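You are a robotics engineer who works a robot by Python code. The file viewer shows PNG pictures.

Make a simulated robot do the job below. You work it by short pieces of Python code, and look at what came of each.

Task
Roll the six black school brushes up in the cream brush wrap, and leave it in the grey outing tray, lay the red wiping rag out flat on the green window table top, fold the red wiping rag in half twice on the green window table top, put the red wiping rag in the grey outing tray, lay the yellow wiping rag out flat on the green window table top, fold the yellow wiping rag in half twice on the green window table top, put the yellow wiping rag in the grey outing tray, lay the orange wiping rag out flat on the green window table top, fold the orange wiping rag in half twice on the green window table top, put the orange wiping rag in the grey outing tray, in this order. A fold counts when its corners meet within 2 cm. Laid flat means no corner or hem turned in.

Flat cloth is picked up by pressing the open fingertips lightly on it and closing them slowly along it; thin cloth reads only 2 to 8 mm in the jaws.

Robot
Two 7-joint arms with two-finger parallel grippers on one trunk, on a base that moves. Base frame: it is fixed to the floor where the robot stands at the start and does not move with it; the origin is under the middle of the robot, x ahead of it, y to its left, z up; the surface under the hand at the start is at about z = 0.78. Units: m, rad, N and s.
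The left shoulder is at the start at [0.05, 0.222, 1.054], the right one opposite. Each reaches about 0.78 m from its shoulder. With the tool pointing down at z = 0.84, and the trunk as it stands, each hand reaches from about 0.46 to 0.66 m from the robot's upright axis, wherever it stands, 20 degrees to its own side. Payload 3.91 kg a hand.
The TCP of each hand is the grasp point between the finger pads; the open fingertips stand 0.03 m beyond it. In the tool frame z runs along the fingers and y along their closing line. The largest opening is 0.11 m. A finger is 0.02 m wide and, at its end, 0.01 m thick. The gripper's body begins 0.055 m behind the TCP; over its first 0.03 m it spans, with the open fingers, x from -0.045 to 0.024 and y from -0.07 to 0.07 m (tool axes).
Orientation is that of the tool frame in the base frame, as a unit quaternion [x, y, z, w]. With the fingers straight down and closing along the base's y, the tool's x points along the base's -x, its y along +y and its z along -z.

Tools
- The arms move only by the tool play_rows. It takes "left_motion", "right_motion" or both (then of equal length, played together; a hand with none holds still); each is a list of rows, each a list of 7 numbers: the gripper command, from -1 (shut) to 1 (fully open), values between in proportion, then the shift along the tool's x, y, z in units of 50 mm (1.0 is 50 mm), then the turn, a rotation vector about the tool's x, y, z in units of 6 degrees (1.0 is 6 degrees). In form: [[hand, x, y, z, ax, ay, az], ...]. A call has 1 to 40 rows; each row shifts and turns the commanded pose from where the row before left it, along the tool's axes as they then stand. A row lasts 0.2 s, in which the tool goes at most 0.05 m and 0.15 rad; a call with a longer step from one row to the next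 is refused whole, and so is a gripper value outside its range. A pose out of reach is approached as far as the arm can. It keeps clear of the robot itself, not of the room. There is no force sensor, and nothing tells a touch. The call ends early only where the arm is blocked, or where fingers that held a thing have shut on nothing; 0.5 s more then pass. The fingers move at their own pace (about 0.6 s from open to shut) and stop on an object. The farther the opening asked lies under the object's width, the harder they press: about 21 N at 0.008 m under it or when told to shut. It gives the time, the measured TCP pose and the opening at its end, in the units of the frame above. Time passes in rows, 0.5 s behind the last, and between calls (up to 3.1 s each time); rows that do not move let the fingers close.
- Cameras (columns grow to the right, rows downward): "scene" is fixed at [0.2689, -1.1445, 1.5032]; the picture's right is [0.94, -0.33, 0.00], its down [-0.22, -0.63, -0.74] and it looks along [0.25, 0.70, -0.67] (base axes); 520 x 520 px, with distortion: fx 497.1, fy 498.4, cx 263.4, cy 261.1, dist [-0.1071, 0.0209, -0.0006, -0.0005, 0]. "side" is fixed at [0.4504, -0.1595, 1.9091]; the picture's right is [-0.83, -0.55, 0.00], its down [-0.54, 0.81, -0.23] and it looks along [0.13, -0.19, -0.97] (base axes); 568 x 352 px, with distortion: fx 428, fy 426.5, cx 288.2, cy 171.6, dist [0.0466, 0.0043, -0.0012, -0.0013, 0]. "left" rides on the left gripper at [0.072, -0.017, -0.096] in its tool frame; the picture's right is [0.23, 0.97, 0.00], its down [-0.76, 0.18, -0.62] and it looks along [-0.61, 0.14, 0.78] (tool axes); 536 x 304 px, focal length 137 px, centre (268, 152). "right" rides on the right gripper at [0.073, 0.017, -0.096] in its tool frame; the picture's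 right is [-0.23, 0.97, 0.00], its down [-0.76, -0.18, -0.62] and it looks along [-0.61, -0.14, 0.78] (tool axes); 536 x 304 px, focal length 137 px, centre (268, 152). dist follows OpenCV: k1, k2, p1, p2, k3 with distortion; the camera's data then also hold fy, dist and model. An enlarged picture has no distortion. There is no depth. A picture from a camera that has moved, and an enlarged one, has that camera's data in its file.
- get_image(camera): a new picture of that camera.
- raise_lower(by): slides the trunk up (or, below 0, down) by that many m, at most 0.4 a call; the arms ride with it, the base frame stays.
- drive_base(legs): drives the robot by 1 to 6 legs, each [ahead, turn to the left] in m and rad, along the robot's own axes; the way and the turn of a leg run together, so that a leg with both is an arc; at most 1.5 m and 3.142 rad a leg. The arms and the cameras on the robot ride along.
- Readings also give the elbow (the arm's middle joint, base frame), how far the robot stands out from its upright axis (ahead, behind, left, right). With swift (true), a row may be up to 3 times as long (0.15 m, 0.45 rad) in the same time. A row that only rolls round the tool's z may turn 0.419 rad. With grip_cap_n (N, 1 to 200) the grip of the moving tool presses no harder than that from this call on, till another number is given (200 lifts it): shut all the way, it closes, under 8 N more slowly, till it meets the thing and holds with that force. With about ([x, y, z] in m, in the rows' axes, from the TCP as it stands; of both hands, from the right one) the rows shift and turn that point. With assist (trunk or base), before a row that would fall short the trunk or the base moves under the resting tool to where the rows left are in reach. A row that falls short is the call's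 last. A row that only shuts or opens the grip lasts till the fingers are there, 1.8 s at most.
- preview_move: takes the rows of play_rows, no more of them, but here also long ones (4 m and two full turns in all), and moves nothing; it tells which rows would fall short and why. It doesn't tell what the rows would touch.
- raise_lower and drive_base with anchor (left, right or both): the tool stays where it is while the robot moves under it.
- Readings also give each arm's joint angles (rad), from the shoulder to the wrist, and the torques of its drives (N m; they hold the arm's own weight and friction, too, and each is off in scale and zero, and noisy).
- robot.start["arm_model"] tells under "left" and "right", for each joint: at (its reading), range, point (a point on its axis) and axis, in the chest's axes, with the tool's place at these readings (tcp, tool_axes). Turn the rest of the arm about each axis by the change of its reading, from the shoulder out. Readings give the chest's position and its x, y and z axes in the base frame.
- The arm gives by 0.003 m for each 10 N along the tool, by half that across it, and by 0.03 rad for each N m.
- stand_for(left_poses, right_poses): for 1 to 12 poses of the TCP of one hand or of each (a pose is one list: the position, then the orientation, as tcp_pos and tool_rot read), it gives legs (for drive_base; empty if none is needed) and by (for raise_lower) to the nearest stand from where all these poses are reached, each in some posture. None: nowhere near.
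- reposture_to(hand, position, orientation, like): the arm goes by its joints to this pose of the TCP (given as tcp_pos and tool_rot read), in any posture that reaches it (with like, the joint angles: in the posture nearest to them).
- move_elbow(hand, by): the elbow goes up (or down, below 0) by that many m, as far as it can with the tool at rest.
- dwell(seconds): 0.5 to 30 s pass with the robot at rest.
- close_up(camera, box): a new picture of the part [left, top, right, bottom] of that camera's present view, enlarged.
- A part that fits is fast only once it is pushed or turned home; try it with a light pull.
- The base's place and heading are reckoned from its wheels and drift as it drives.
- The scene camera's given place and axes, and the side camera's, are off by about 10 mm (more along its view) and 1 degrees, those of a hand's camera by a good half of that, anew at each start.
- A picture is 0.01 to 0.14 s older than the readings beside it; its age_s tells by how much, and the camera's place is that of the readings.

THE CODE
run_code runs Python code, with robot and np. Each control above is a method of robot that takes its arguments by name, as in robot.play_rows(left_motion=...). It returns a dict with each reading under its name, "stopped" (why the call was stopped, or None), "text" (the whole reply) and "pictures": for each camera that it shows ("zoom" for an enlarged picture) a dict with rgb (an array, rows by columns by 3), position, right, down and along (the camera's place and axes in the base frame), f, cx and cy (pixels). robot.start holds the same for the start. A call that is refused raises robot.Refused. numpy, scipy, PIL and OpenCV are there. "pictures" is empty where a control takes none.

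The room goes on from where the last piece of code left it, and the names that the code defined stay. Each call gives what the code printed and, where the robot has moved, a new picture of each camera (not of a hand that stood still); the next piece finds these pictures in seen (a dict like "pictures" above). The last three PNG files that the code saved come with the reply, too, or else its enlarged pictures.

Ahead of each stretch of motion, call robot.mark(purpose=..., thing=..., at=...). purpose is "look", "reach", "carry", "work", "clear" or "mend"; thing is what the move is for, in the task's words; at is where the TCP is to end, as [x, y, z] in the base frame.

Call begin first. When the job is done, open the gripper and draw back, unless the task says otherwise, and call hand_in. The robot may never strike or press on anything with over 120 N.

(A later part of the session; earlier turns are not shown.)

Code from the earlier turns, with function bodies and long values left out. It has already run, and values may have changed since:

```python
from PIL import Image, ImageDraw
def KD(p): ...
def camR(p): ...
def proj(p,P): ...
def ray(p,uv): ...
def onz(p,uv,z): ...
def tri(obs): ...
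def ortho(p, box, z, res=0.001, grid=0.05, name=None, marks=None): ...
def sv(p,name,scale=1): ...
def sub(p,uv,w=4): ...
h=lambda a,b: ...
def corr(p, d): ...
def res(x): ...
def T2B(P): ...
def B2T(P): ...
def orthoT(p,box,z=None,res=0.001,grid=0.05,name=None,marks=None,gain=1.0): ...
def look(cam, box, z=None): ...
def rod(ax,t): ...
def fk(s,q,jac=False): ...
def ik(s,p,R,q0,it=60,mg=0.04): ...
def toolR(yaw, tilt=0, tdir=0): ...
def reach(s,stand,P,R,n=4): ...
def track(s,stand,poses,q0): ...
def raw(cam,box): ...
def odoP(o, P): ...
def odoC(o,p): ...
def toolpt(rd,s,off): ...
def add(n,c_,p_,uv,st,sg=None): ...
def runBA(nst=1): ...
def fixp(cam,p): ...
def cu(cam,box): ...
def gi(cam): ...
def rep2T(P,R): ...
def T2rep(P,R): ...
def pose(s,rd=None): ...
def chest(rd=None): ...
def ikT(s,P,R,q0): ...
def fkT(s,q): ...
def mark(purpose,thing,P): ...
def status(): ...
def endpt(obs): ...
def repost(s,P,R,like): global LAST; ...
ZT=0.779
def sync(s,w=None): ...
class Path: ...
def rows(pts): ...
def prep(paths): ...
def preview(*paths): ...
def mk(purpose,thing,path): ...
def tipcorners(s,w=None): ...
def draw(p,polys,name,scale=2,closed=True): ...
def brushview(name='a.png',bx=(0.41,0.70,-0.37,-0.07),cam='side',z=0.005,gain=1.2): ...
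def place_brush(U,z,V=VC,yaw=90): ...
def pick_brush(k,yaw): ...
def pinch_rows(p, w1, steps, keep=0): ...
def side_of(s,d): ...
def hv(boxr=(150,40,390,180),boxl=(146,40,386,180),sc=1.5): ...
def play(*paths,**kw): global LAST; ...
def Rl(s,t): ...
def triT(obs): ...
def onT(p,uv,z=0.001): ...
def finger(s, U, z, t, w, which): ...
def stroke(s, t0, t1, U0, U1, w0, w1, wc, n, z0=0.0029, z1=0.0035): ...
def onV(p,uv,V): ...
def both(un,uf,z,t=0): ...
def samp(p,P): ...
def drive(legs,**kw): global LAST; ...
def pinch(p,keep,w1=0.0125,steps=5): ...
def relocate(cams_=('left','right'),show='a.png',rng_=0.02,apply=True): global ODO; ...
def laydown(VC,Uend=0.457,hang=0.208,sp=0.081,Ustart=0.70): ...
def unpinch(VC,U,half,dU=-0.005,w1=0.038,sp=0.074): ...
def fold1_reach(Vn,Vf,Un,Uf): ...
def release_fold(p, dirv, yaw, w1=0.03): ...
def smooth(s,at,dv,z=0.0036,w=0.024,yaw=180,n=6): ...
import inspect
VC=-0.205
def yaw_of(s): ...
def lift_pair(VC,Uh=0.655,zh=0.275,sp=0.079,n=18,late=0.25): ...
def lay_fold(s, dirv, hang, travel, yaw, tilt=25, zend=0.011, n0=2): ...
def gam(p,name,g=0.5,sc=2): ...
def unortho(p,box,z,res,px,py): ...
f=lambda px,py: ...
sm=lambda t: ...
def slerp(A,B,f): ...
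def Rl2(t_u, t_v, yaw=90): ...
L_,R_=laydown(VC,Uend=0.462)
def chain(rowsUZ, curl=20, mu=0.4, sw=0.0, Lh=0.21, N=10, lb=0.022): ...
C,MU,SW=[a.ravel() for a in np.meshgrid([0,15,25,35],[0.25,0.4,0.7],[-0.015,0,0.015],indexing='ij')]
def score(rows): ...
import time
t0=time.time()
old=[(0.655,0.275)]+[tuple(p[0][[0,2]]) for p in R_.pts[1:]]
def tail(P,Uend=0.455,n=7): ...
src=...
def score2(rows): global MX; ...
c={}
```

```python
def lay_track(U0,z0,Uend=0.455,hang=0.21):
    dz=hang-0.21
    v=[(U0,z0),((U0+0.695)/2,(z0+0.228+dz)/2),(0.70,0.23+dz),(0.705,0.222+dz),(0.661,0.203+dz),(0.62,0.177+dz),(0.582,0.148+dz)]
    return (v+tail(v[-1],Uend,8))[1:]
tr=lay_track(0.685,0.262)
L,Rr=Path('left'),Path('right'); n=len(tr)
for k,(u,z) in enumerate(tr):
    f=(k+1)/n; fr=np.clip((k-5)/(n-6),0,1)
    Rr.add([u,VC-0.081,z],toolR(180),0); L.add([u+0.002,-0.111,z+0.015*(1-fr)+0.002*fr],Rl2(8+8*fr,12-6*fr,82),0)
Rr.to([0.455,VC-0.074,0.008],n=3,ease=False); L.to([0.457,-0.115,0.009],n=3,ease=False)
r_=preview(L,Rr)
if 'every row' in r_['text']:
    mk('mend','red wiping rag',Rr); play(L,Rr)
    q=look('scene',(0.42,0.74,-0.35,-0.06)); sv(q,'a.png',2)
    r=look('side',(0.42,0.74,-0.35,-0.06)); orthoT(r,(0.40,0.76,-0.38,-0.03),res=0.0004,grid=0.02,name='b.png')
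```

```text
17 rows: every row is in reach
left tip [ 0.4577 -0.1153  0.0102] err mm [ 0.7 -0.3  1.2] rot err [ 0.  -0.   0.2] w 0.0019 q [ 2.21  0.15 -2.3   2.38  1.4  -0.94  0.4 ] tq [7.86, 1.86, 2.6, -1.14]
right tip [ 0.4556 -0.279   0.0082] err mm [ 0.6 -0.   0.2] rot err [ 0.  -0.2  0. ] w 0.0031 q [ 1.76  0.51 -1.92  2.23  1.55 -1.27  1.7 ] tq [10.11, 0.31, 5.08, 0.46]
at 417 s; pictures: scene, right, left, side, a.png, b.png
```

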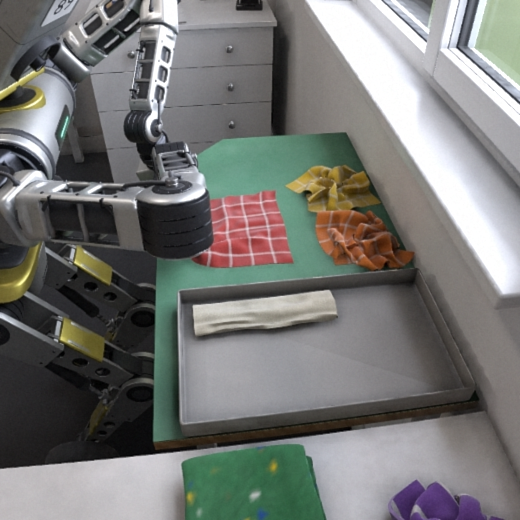

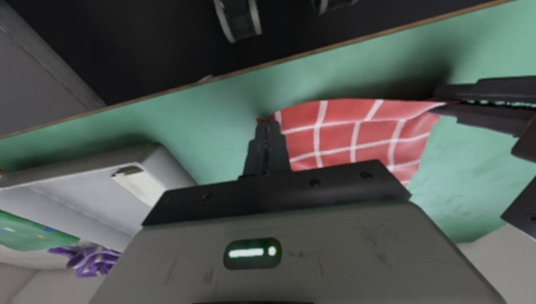

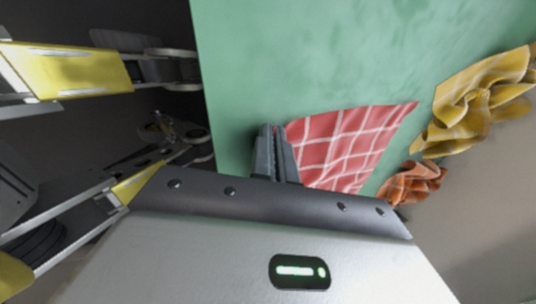

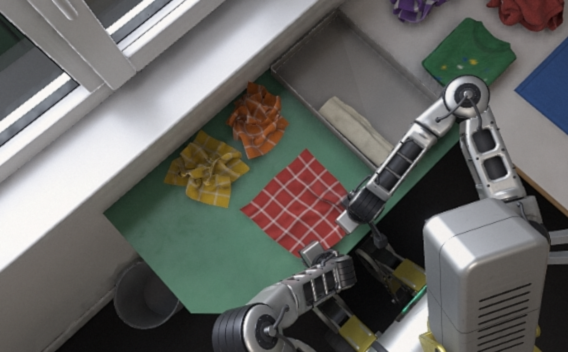

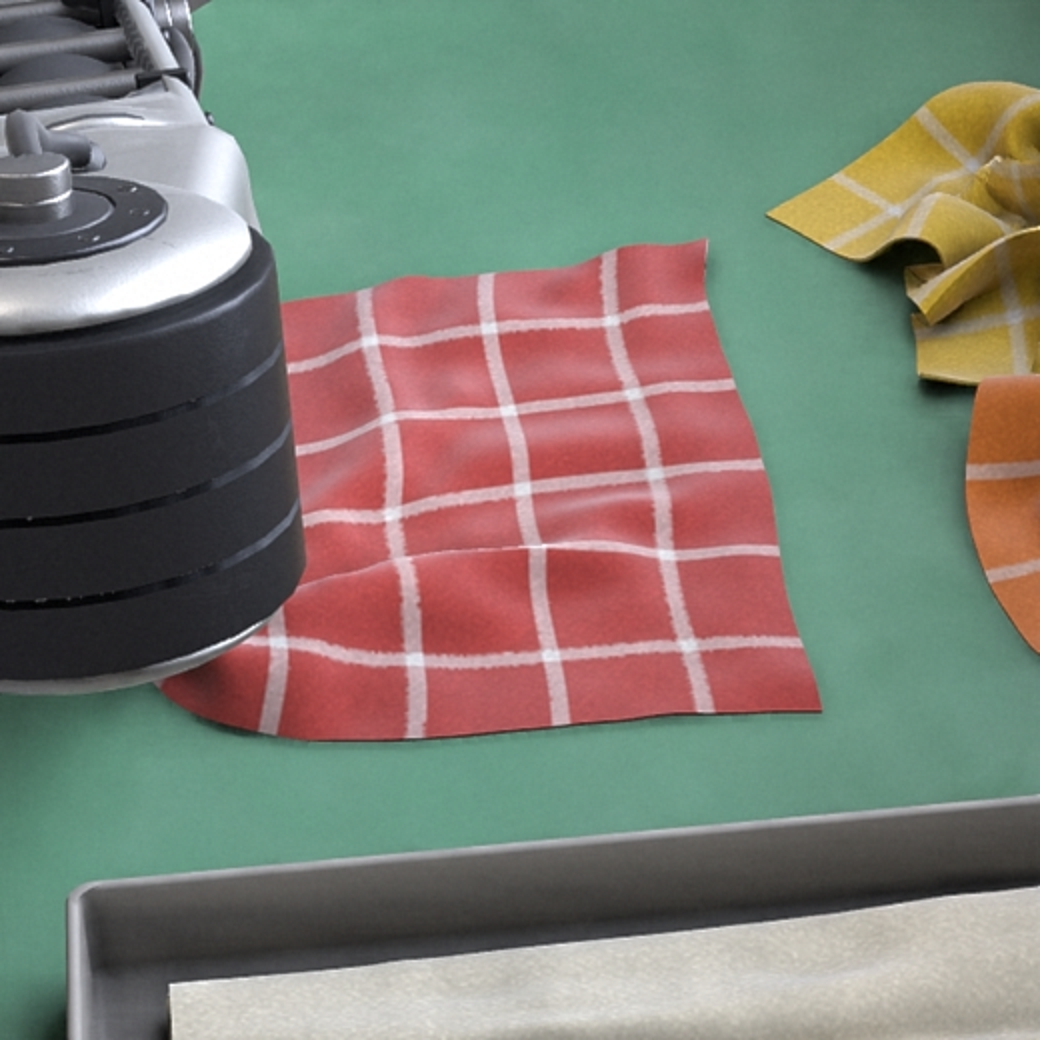

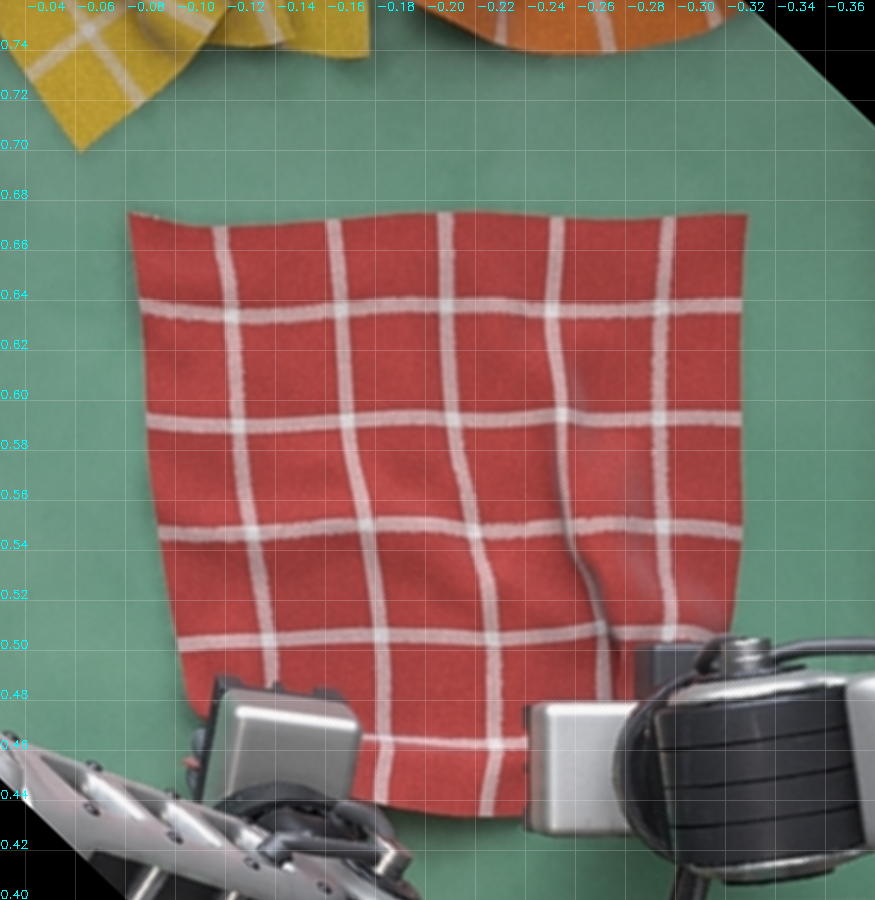

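```python
Rr=Path('right').to([0.453,-0.261,0.006],n=3).add([0.453,-0.261,0.0006],toolR(180),0).add([0.453,-0.266,0.0006],toolR(180),0.013)
for f in (0.2,0.4,0.6,0.8,1.0):
    w=0.013+(0.056-0.013)*f; Rr.add([0.453-0.004*f,-0.2605-0.002*f-w/2,0.0006],toolR(180),w)
Rr.wait(1).to([0.449,-0.29,0.035],toolR(180),0.04,n=3)
L=Path('left').to([0.455,-0.096,0.008],n=3).wait(2)
for u,w,t in ((0.449,0.014,12),(0.438,0.028,7),(0.429,0.03,2)): L.add([u,-0.096,0.006],Rl2(t,2,86),w)
L.wait(3).to([0.435,-0.096,0.035],toolR(90),0.035,n=3)
r_=preview(L,Rr)
if 'every row' in r_['text']:
    mk('mend','red wiping rag',Rr); play(L,Rr)
    q=look('scene',(0.42,0.74,-0.35,-0.06)); sv(q,'a.png',2)
    r=look('side',(0.42,0.74,-0.35,-0.06)); a=orthoT(r,(0.40,0.76,-0.38,-0.03),res=0.0004,grid=0.02,name='b.png')
    a=orthoT(look('left',(0.41,0.56,-0.22,-0.05)),(0.40,0.56,-0.38,-0.03),res=0.0004,grid=0.02)
    b=orthoT(look('right',(0.41,0.56,-0.36,-0.08)),(0.40,0.56,-0.38,-0.03),res=0.0004,grid=0.02)
    Image.fromarray(np.vstack([a,b])).save('c.png')
```

```text
14 rows: every row is in reach
left tip [ 0.4358 -0.096   0.0362] err mm [ 0.8 -0.   1.2] rot err [-0.3 -0.4  0.1] w 0.0353 q [ 2.15  0.5  -2.22  2.36  1.72 -0.98  0.08] tq [8.49, -0.32, 4.13, -1.25]
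right tip [ 0.4489 -0.2905  0.0352] err mm [-0.1 -0.5  0.2] rot err [ 0.2  0.3 -0.1] w 0.0403 q [ 1.8   0.57 -1.88  2.28  1.61 -1.31  1.69] tq [10.43, 0.31, 5.43, -0.1]
at 420 s; pictures: scene, right, left, side, a.png, b.png, c.png
```

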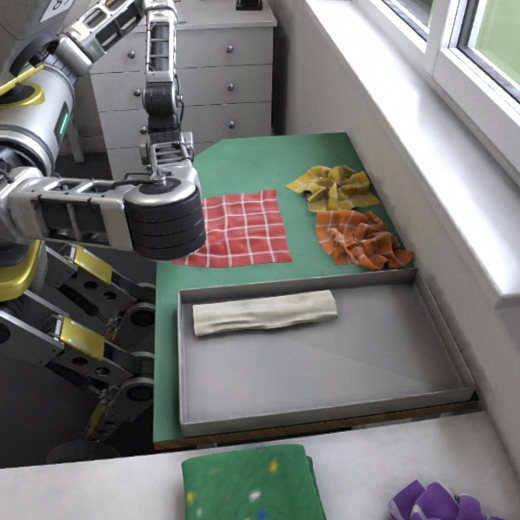

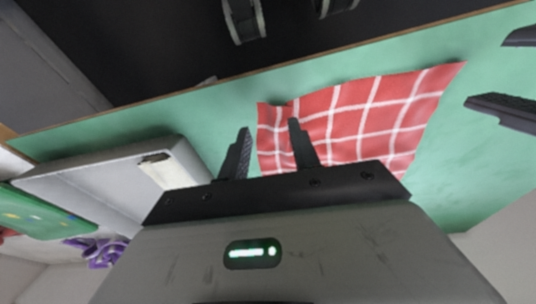

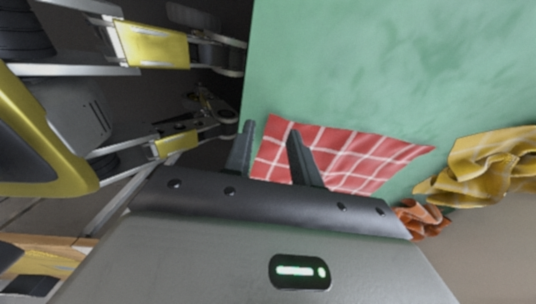

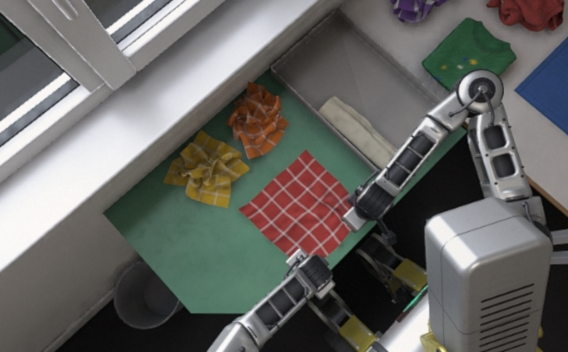

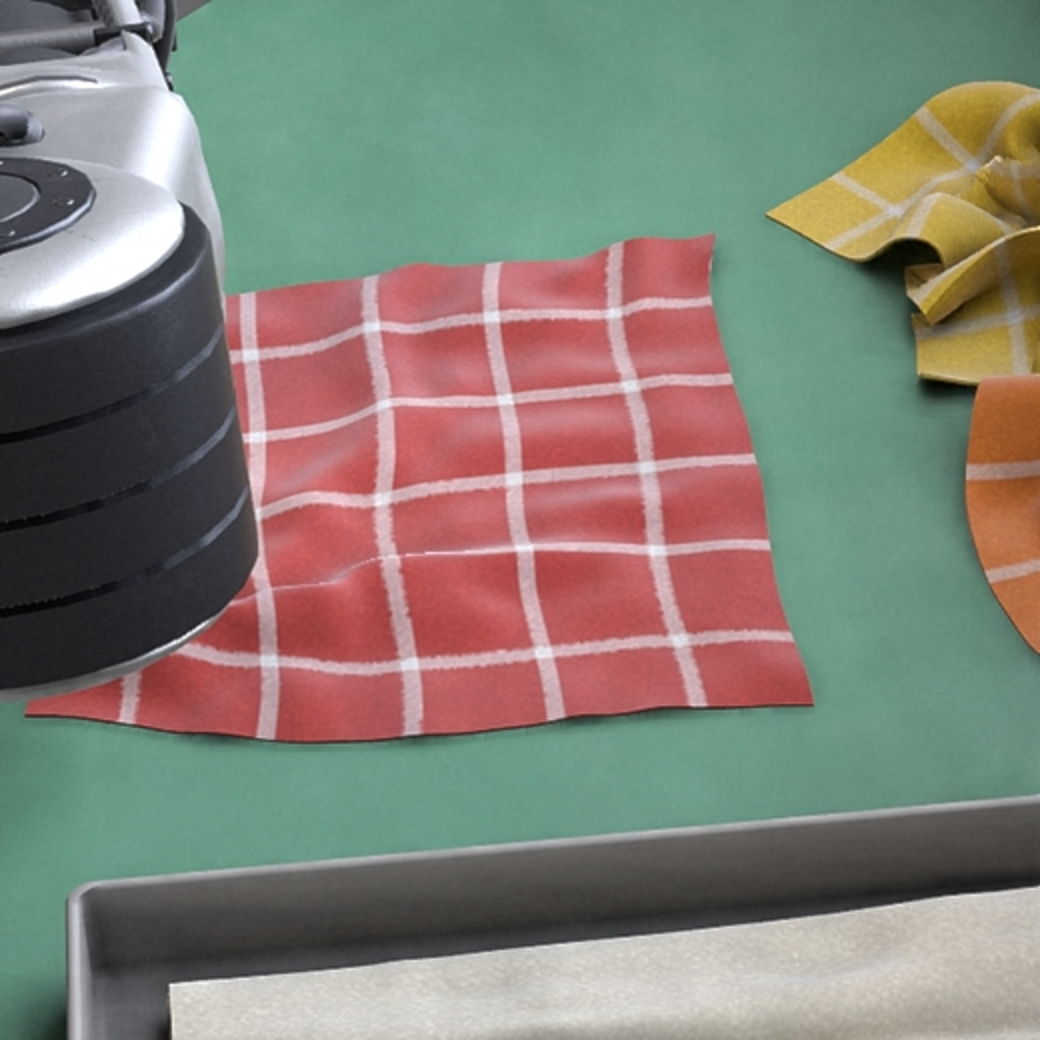

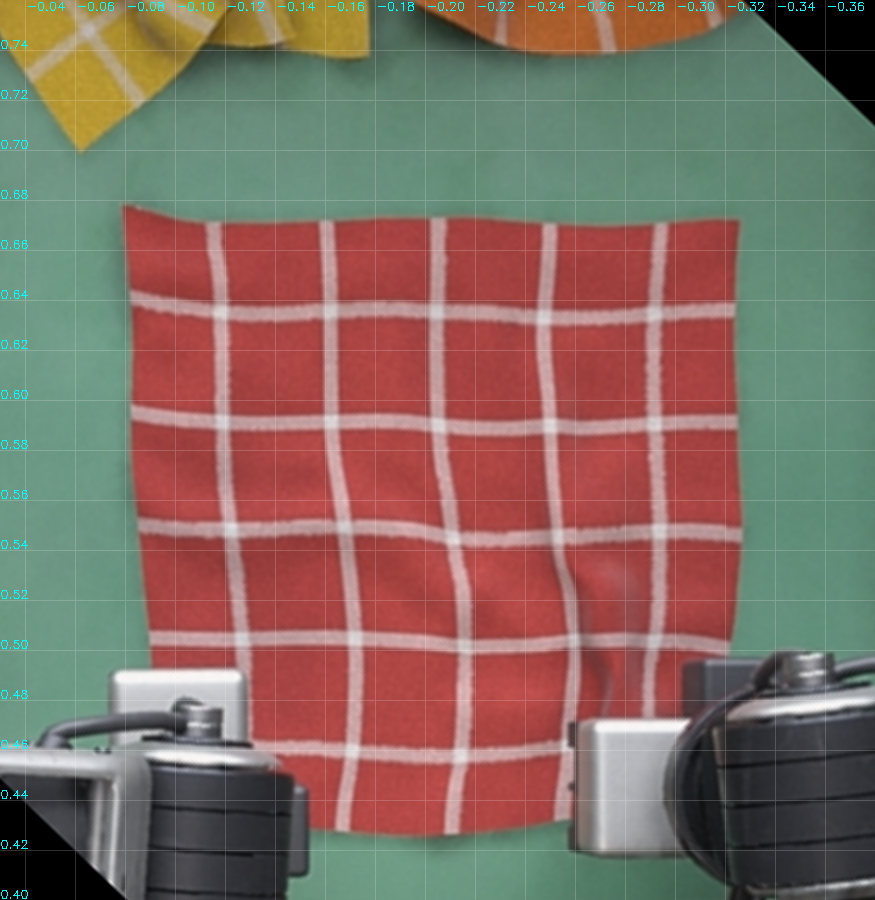

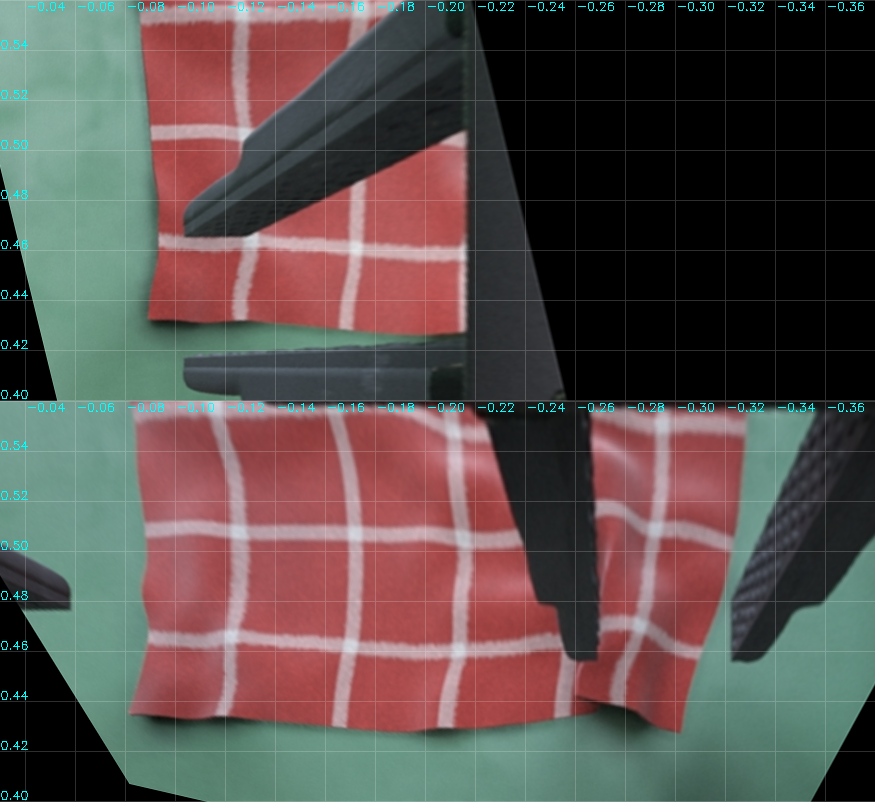

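```python
Rr=Path('right').to([0.446,-0.273,0.008],toolR(180),0.038,n=3).to([0.446,-0.273,0.0005],n=2)
for f in (0.25,0.5,0.75,1.0):
    w=0.038+0.028*f; Rr.add([0.446,-0.254-w/2,0.0005],toolR(180),w)
Rr.wait(1).to([0.460,-0.214,0.03],toolR(180),0.04,via=[[0.446,-0.285,0.04]],n=7)
L=Path('left').to([0.639,-0.204,0.035],toolR(0),0.04,via=[[0.55,-0.06,0.07],[0.64,-0.14,0.07]],n=17)
r_=preview(L,Rr)
print([round(float(np.linalg.norm((L.pts[min(i,len(L.pts)-1)][0]-Rr.pts[min(i,len(Rr.pts)-1)][0])[:2])),3) for i in range(20)])
if 'every row' in r_['text']:
    mk('mend','red wiping rag',Rr); play(L,Rr)
    q=look('scene',(0.42,0.74,-0.35,-0.06)); sv(q,'a.png',2)
    a=orthoT(look('left',(0.55,0.69,-0.34,-0.06)),(0.55,0.70,-0.36,-0.05),res=0.0003,grid=0.01)
    b=orthoT(look('right',(0.41,0.55,-0.34,-0.07)),(0.40,0.55,-0.36,-0.05),res=0.0003,grid=0.01)
    Image.fromarray(np.vstack([a,b])).save('c.png')
```

```text
17 rows: every row is in reach
[0.195, 0.191, 0.187, 0.185, 0.189, 0.193, 0.2, 0.208, 0.214, 0.22, 0.221, 0.221, 0.216, 0.206, 0.196, 0.187, 0.182, 0.179, 0.179, 0.179]
left tip [ 0.6405 -0.2043  0.0364] err mm [ 1.5 -0.3  1.4] rot err [-0.2 -0.   0.2] w 0.0384 q [ 1.79  0.11 -1.97  1.29  1.9  -1.28 -2.05] tq [13.2, 1.63, 4.98, -1.19]
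right tip [ 0.4599 -0.2144  0.0295] err mm [-0.1 -0.4 -0.5] rot err [-0.2  0.1  0. ] w 0.0397 q [ 1.77  0.28 -1.84  2.07  1.64 -1.3   1.76] tq [10.68, 0.24, 6.05, -0.28]
at 424 s; pictures: scene, right, left, side, a.png, c.png
```

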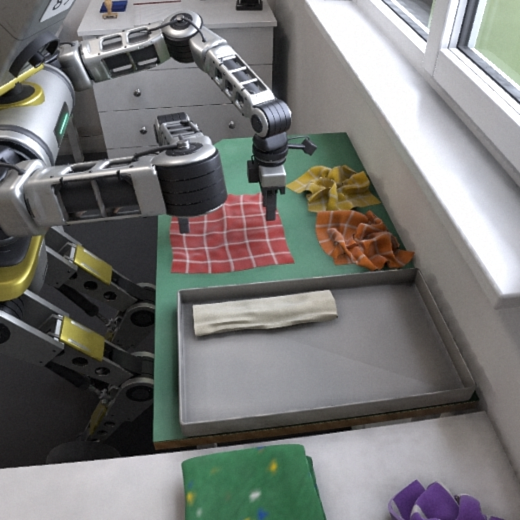

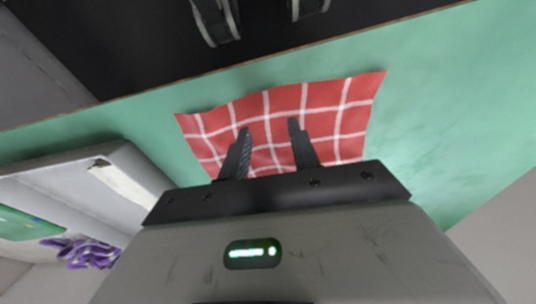

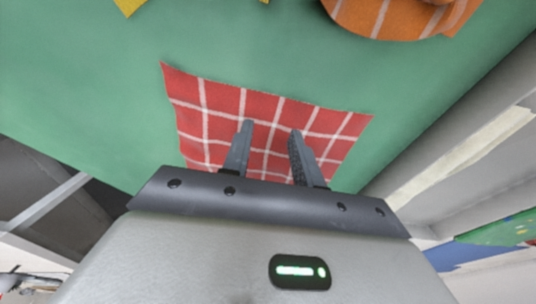

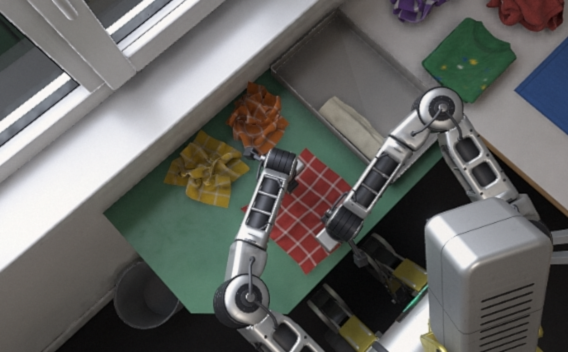

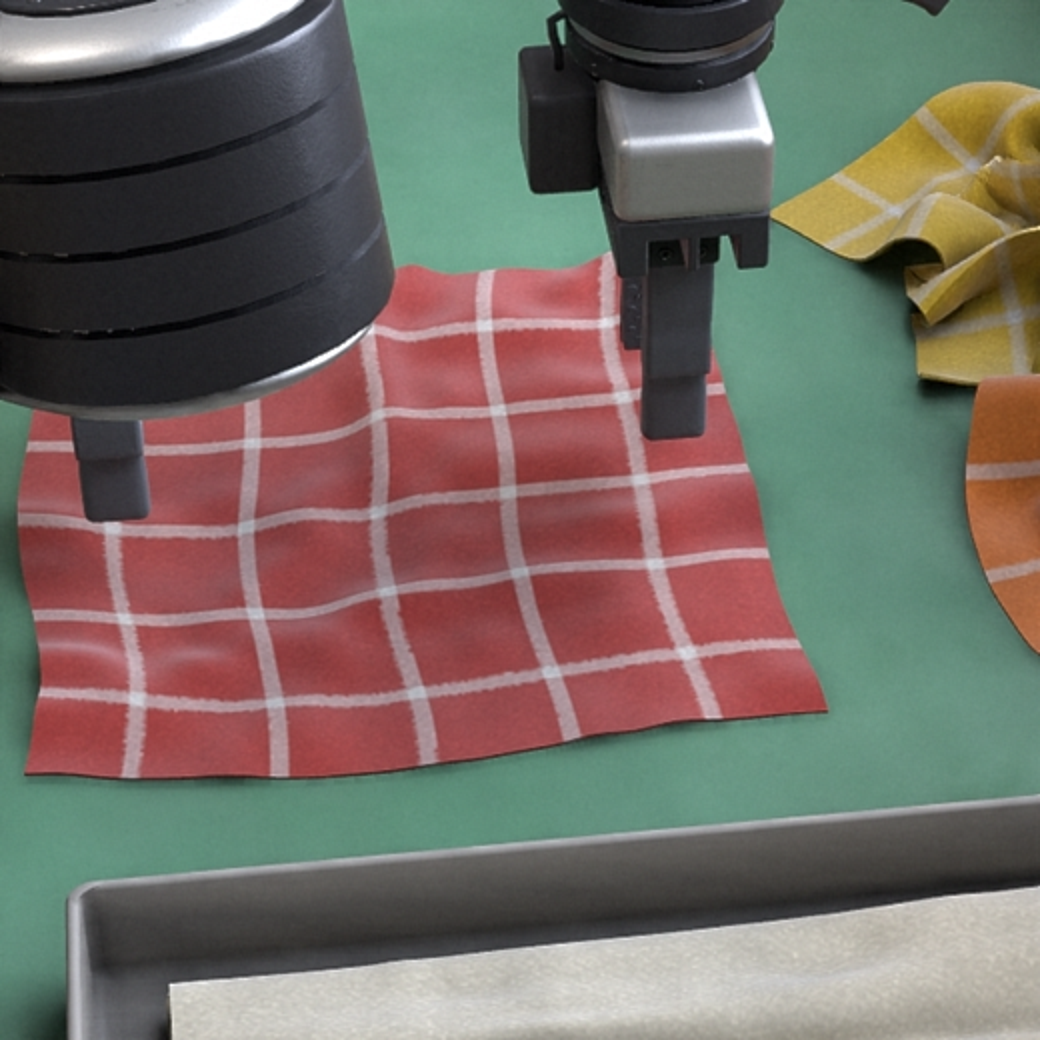

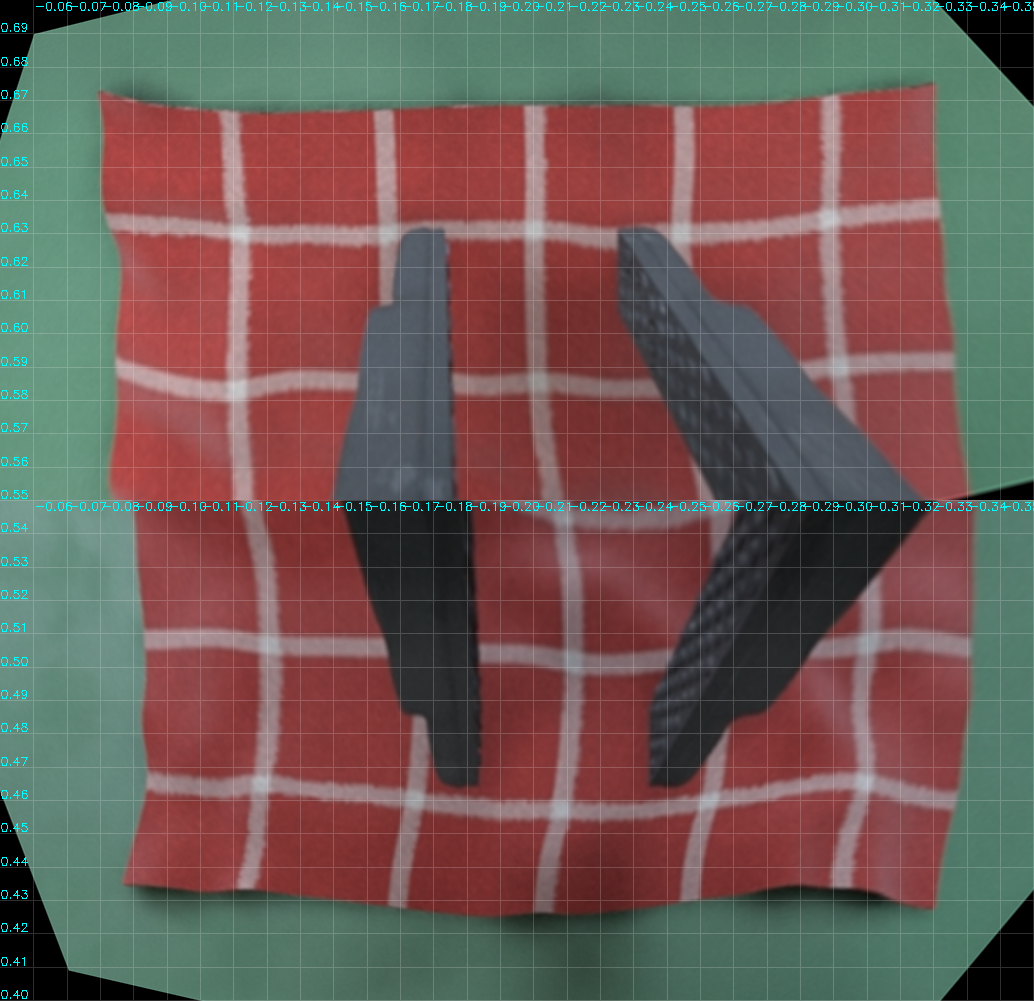

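```python
def down_pinch(s,Q,yaw,w=0.04,**k):
    Q=np.array(Q); p=Path(s).to(Q+[0,0,0.008],toolR(yaw),w,n=3).to(Q,n=2).wait(1); return pinch(p,0,**k)
L=down_pinch('left',[0.638,-0.2085,0.0],0); Rr=down_pinch('right',[0.459,-0.2165,0.0],180)
mk('reach','red wiping rag',Rr); play(L,Rr)
a=orthoT(look('left',(0.58,0.69,-0.33,-0.08)),(0.59,0.69,-0.34,-0.08),res=0.00025,grid=0.01)
b=orthoT(look('right',(0.41,0.52,-0.33,-0.09)),(0.41,0.51,-0.34,-0.08),res=0.00025,grid=0.01)
Image.fromarray(np.vstack([a,b])).save('c.png')
L=Path('left').to([0.647,-0.238,0.145],toolR(0),via=[[0.642,-0.21,0.08]],n=10)
Rr=Path('right').to([0.462,-0.238,0.145],toolR(180),via=[[0.459,-0.218,0.08]],n=10)
mk('work','red wiping rag',Rr); play(L,Rr)
q=look('scene',(0.42,0.72,-0.30,-0.18),z=ZT+0.06); sv(q,'a.png',2)
d=look('side',(0.50,0.62,-0.28,-0.19),z=ZT+0.15); sv(d,'b.png',1)
```

```text
left tip [ 0.6396 -0.2089  0.0023] err mm [ 1.6 -0.4  2.3] rot err [-0.1 -0.4  0.5] w 0.0037 q [ 1.72  0.09 -1.99  1.27  1.84 -1.23 -2.03] tq [11.95, 0.35, 3.65, -1.29]
right tip [ 0.4591 -0.2164  0.0024] err mm [0.1 0.1 2.4] rot err [ 0.4 -0.1  0. ] w 0.0037 q [ 1.71  0.28 -1.89  2.07  1.56 -1.25  1.77] tq [9.62, 0.4, 3.51, 0.71]
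left tip [ 0.6479 -0.2378  0.1463] err mm [0.9 0.2 1.3] rot err [ 0.  -0.1  0.4] w 0.0031 q [ 1.93 -0.   -1.84  1.09  2.01 -1.51 -2.11] tq [13.53, 1.9, 4.27, -2.85]
right tip [ 0.4622 -0.239   0.1451] err mm [ 0.2 -1.   0.1] rot err [-0.1 -0.   0. ] w 0.0022 q [ 1.97  0.41 -1.63  2.08  1.94 -1.49  1.65] tq [10.96, 0.08, 5.92, -1.32]
at 436 s; pictures: scene, right, left, side, c.png, a.png, b.png
```

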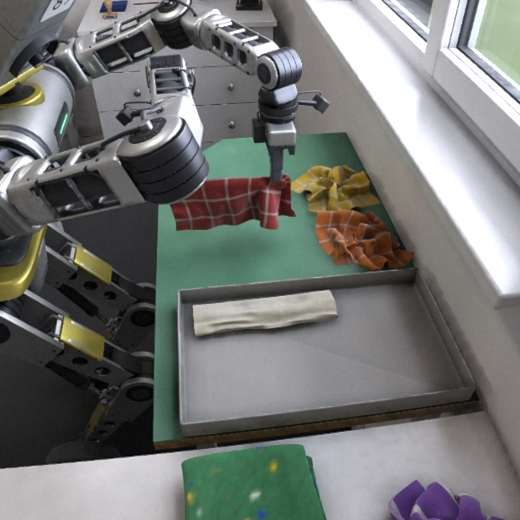

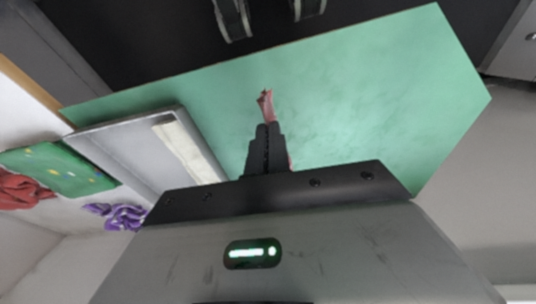

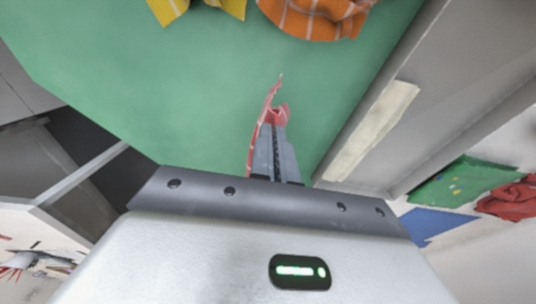

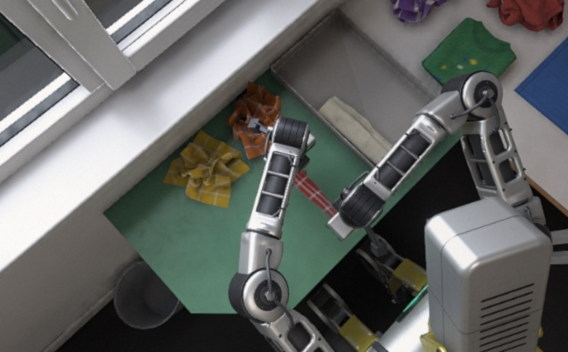

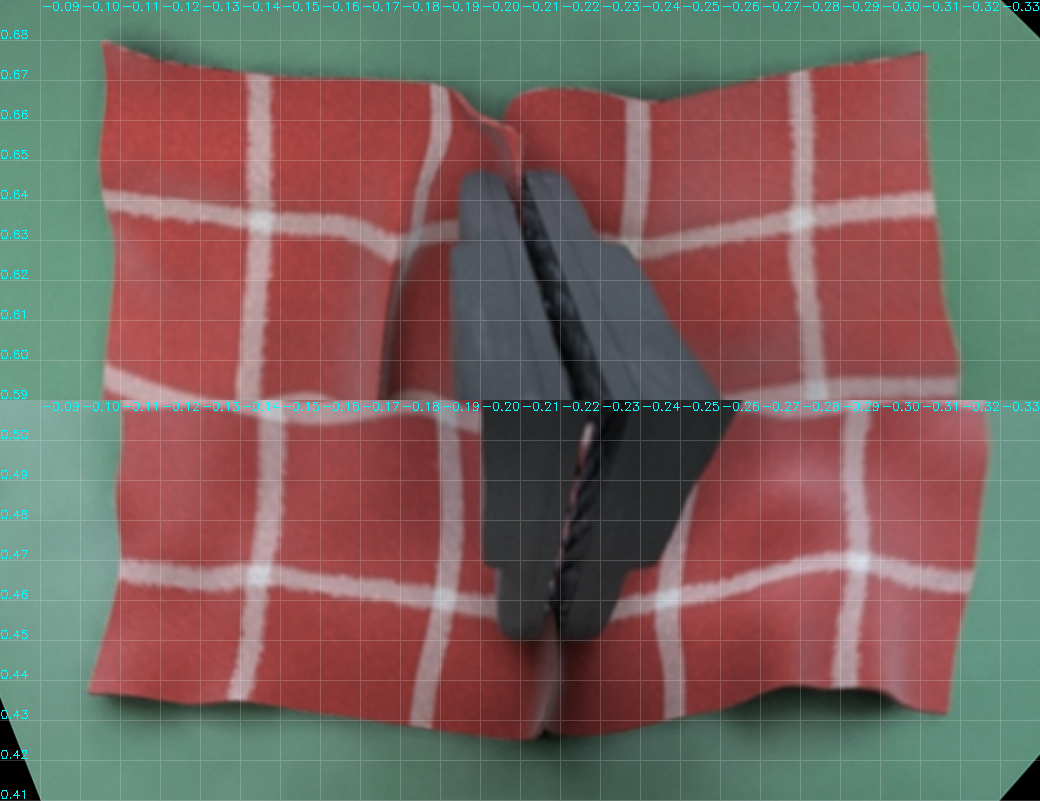

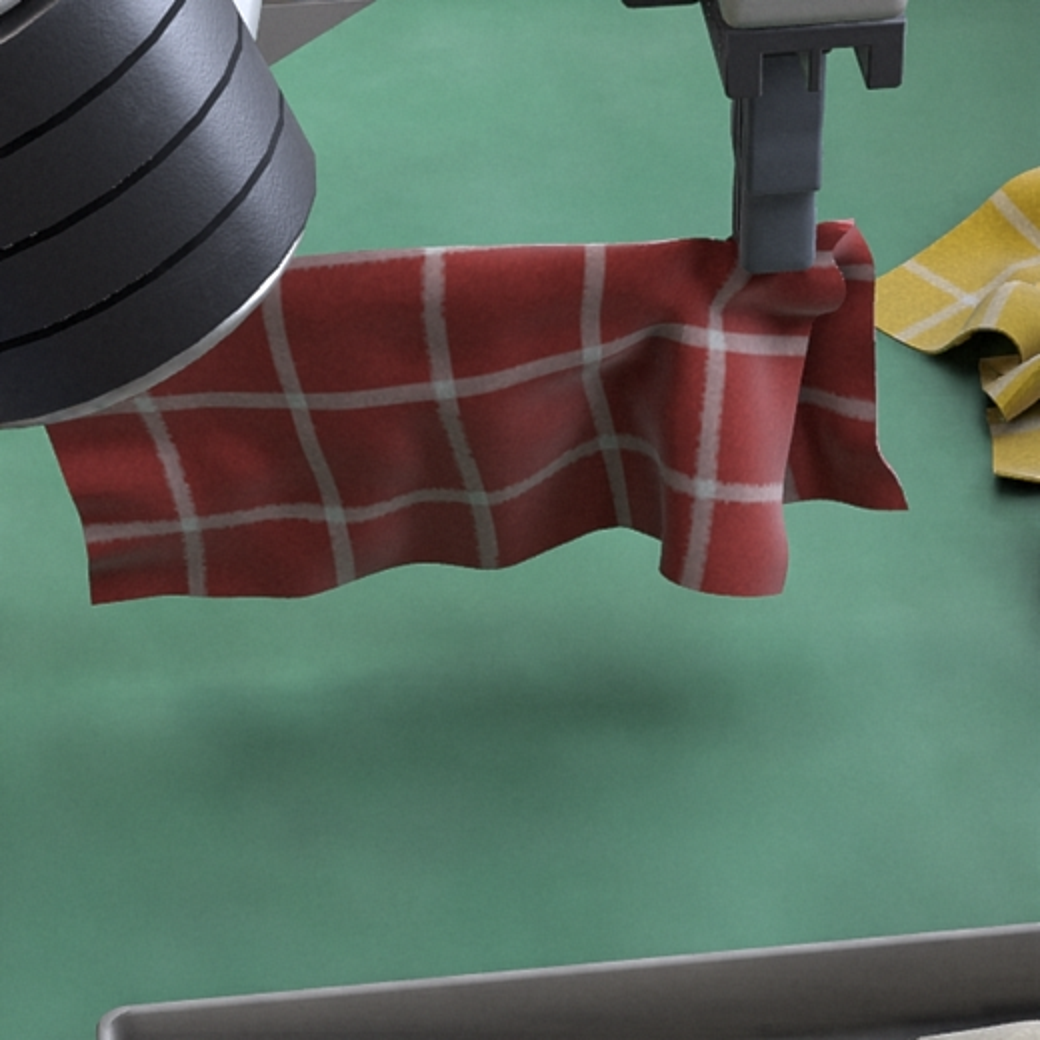

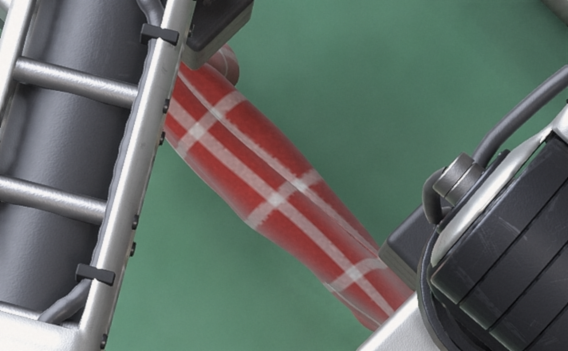

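```python
q=look('scene',(0.58,0.71,-0.28,-0.20),z=ZT+0.095); gam(q,'a.png',0.6)
l=look('left',(0.60,0.70,-0.29,-0.19),z=ZT+0.09); gam(l,'b.png',0.7)
r=look('right',(0.42,0.60,-0.30,-0.17),z=ZT+0.04); gam(r,'c.png',0.7)
```

```text
at 437 s; pictures: a.png, b.png, c.png
```

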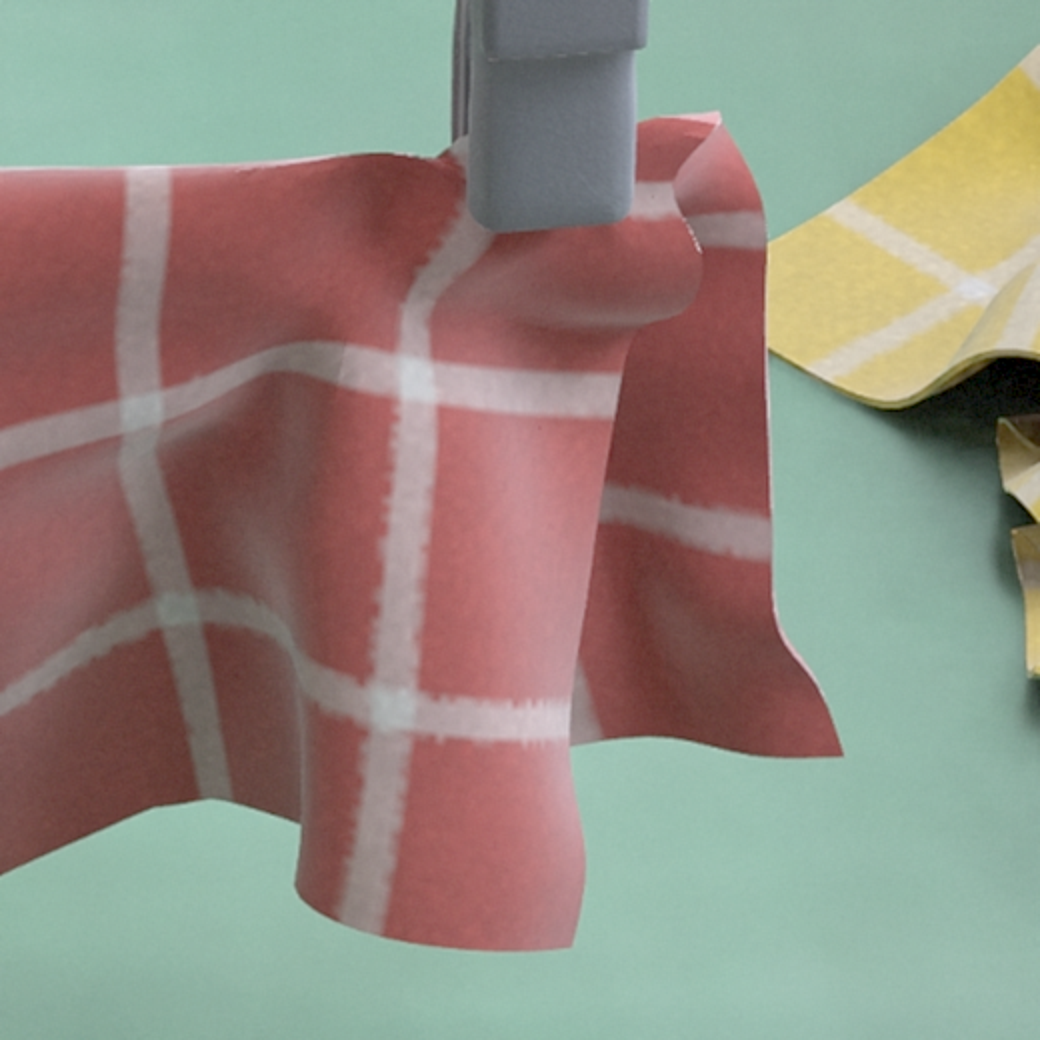

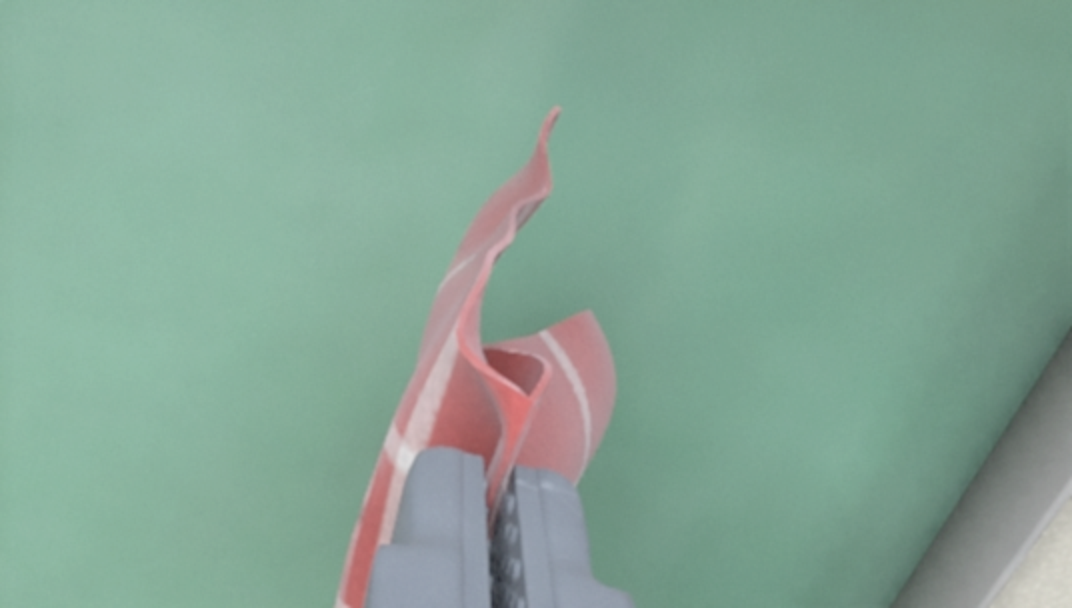

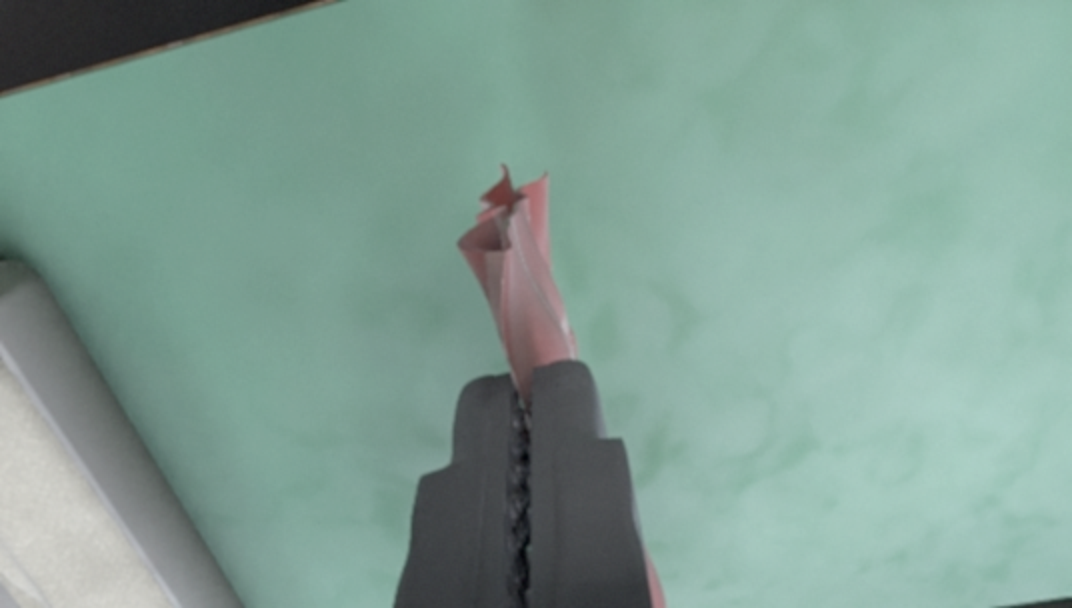

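```python
L=Path('left').to([0.625,-0.232,0.075],n=4).grip(0.025).to([0.50,-0.02,0.17],toolR(135,45,-45),0.018,via=[[0.64,-0.21,0.15],[0.60,-0.02,0.17]],n=20)
Rr=Path('right').wait(13).to([0.635,-0.235,0.31],toolR(135,8,0),via=[[0.50,-0.245,0.27]],n=17).wait(2)
r_=preview(L,Rr)
for i in range(4,32,3):
    a=L.pts[min(i,len(L.pts)-1)]; b=Rr.pts[min(i,len(Rr.pts)-1)]
    pts=lambda P,R:[P,P-0.11*R[:,2]+0.06*R[:,1],P-0.11*R[:,2]-0.06*R[:,1],P-0.126*R[:,2]+0.08*R[:,0],P-0.22*R[:,2]]
    print(i,a[0].round(2),b[0].round(2),min(np.linalg.norm(x-y) for x in pts(*a[:2]) for y in pts(*b[:2])).round(3))
```

```text
32 rows: left hand would fall short: row 25 (row 25: joint 4 at its end (1 is at the shoulder); short by 0.006 m and 0.07 rad; the last pose is in reach with the trunk moved by -0.05 m; with assist the robot looks for a place from which the rows are in reach)
4 [ 0.62 -0.23  0.08] [ 0.46 -0.24  0.14] 0.176
7 [ 0.63 -0.22  0.09] [ 0.46 -0.24  0.14] 0.168
10 [ 0.63 -0.2   0.12] [ 0.46 -0.24  0.14] 0.154
13 [ 0.62 -0.15  0.14] [ 0.46 -0.24  0.14] 0.151
16 [ 0.6  -0.1   0.16] [ 0.47 -0.24  0.17] 0.167
19 [ 0.56 -0.05  0.17] [ 0.5  -0.24  0.22] 0.206
22 [ 0.53 -0.03  0.17] [ 0.53 -0.24  0.26] 0.232
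25 [ 0.5  -0.02  0.17] [ 0.58 -0.24  0.29] 0.261
28 [ 0.5  -0.02  0.17] [ 0.62 -0.24  0.3 ] 0.281
31 [ 0.5  -0.02  0.17] [ 0.64 -0.24  0.31] 0.29
at 437 s; pictures: scene, side
```

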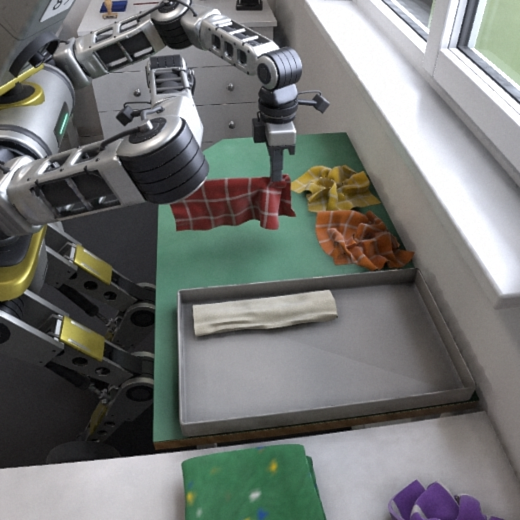

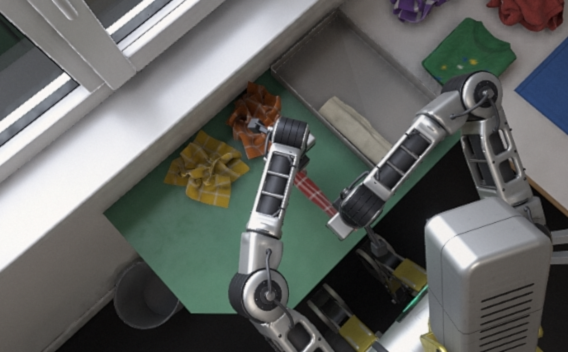

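```python
L=Path('left').to([0.625,-0.232,0.075],n=4).grip(0.025).to([0.565,-0.145,0.215],toolR(135,62,-45),0.018,via=[[0.64,-0.21,0.15],[0.63,0.04,0.16],[0.57,-0.04,0.20]],n=24)
Rr=Path('right').wait(13).to([0.645,-0.245,0.31],toolR(135,8,0),via=[[0.50,-0.25,0.27]],n=17).wait(2)
r_=preview(L,Rr)
def hp(P,R): return [P,P-0.11*R[:,2]+0.06*R[:,1],P-0.11*R[:,2]-0.06*R[:,1],P-0.126*R[:,2]+0.08*R[:,0],P-0.22*R[:,2]]
def gaps(L,Rr,st=2):
    n=max(len(L.pts),len(Rr.pts))
    return [round(float(min(np.linalg.norm(x-y) for x in hp(*L.pts[min(i,len(L.pts)-1)][:2]) for y in hp(*Rr.pts[min(i,len(Rr.pts)-1)][:2]))),3) for i in range(0,n,st)]
g=gaps(L,Rr); print(g)
if 'every row' in r_['text'] and min(g)>0.11:
    mk('mend','red wiping rag',Rr); play(L,Rr)
    q=look('scene',(0.54,0.74,-0.30,-0.18),z=ZT+0.19); gam(q,'a.png',0.7)
    l=look('left',(0.58,0.70,-0.29,-0.16),z=ZT+0.20); gam(l,'b.png',0.6)
    r=look('right',(0.56,0.72,-0.31,-0.15),z=ZT+0.20); gam(r,'c.png',0.6)
```

```text
32 rows: every row is in reach
[0.185, 0.178, 0.176, 0.175, 0.17, 0.168, 0.171, 0.179, 0.195, 0.212, 0.216, 0.19, 0.167, 0.155, 0.154, 0.159, 0.159]
left tip [ 0.5656 -0.1451  0.2157] err mm [ 0.6 -0.1  0.7] rot err [-0.  -0.2 -0.1] w 0.0189 q [ 2.05  1.06 -1.89  2.47  0.91 -0.65  1.06] tq [7.57, -0.99, 4.7, -1.39]
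right tip [ 0.645  -0.2456  0.3098] err mm [-0.  -0.6 -0.2] rot err [-0.1  0.   0.1] w 0.0022 q [ 2.16  0.2  -1.64  1.14  1.96 -1.78  1.76] tq [12.91, 1.83, 4.97, -1.6]
at 445 s; pictures: scene, right, left, side, a.png, b.png, c.png
```

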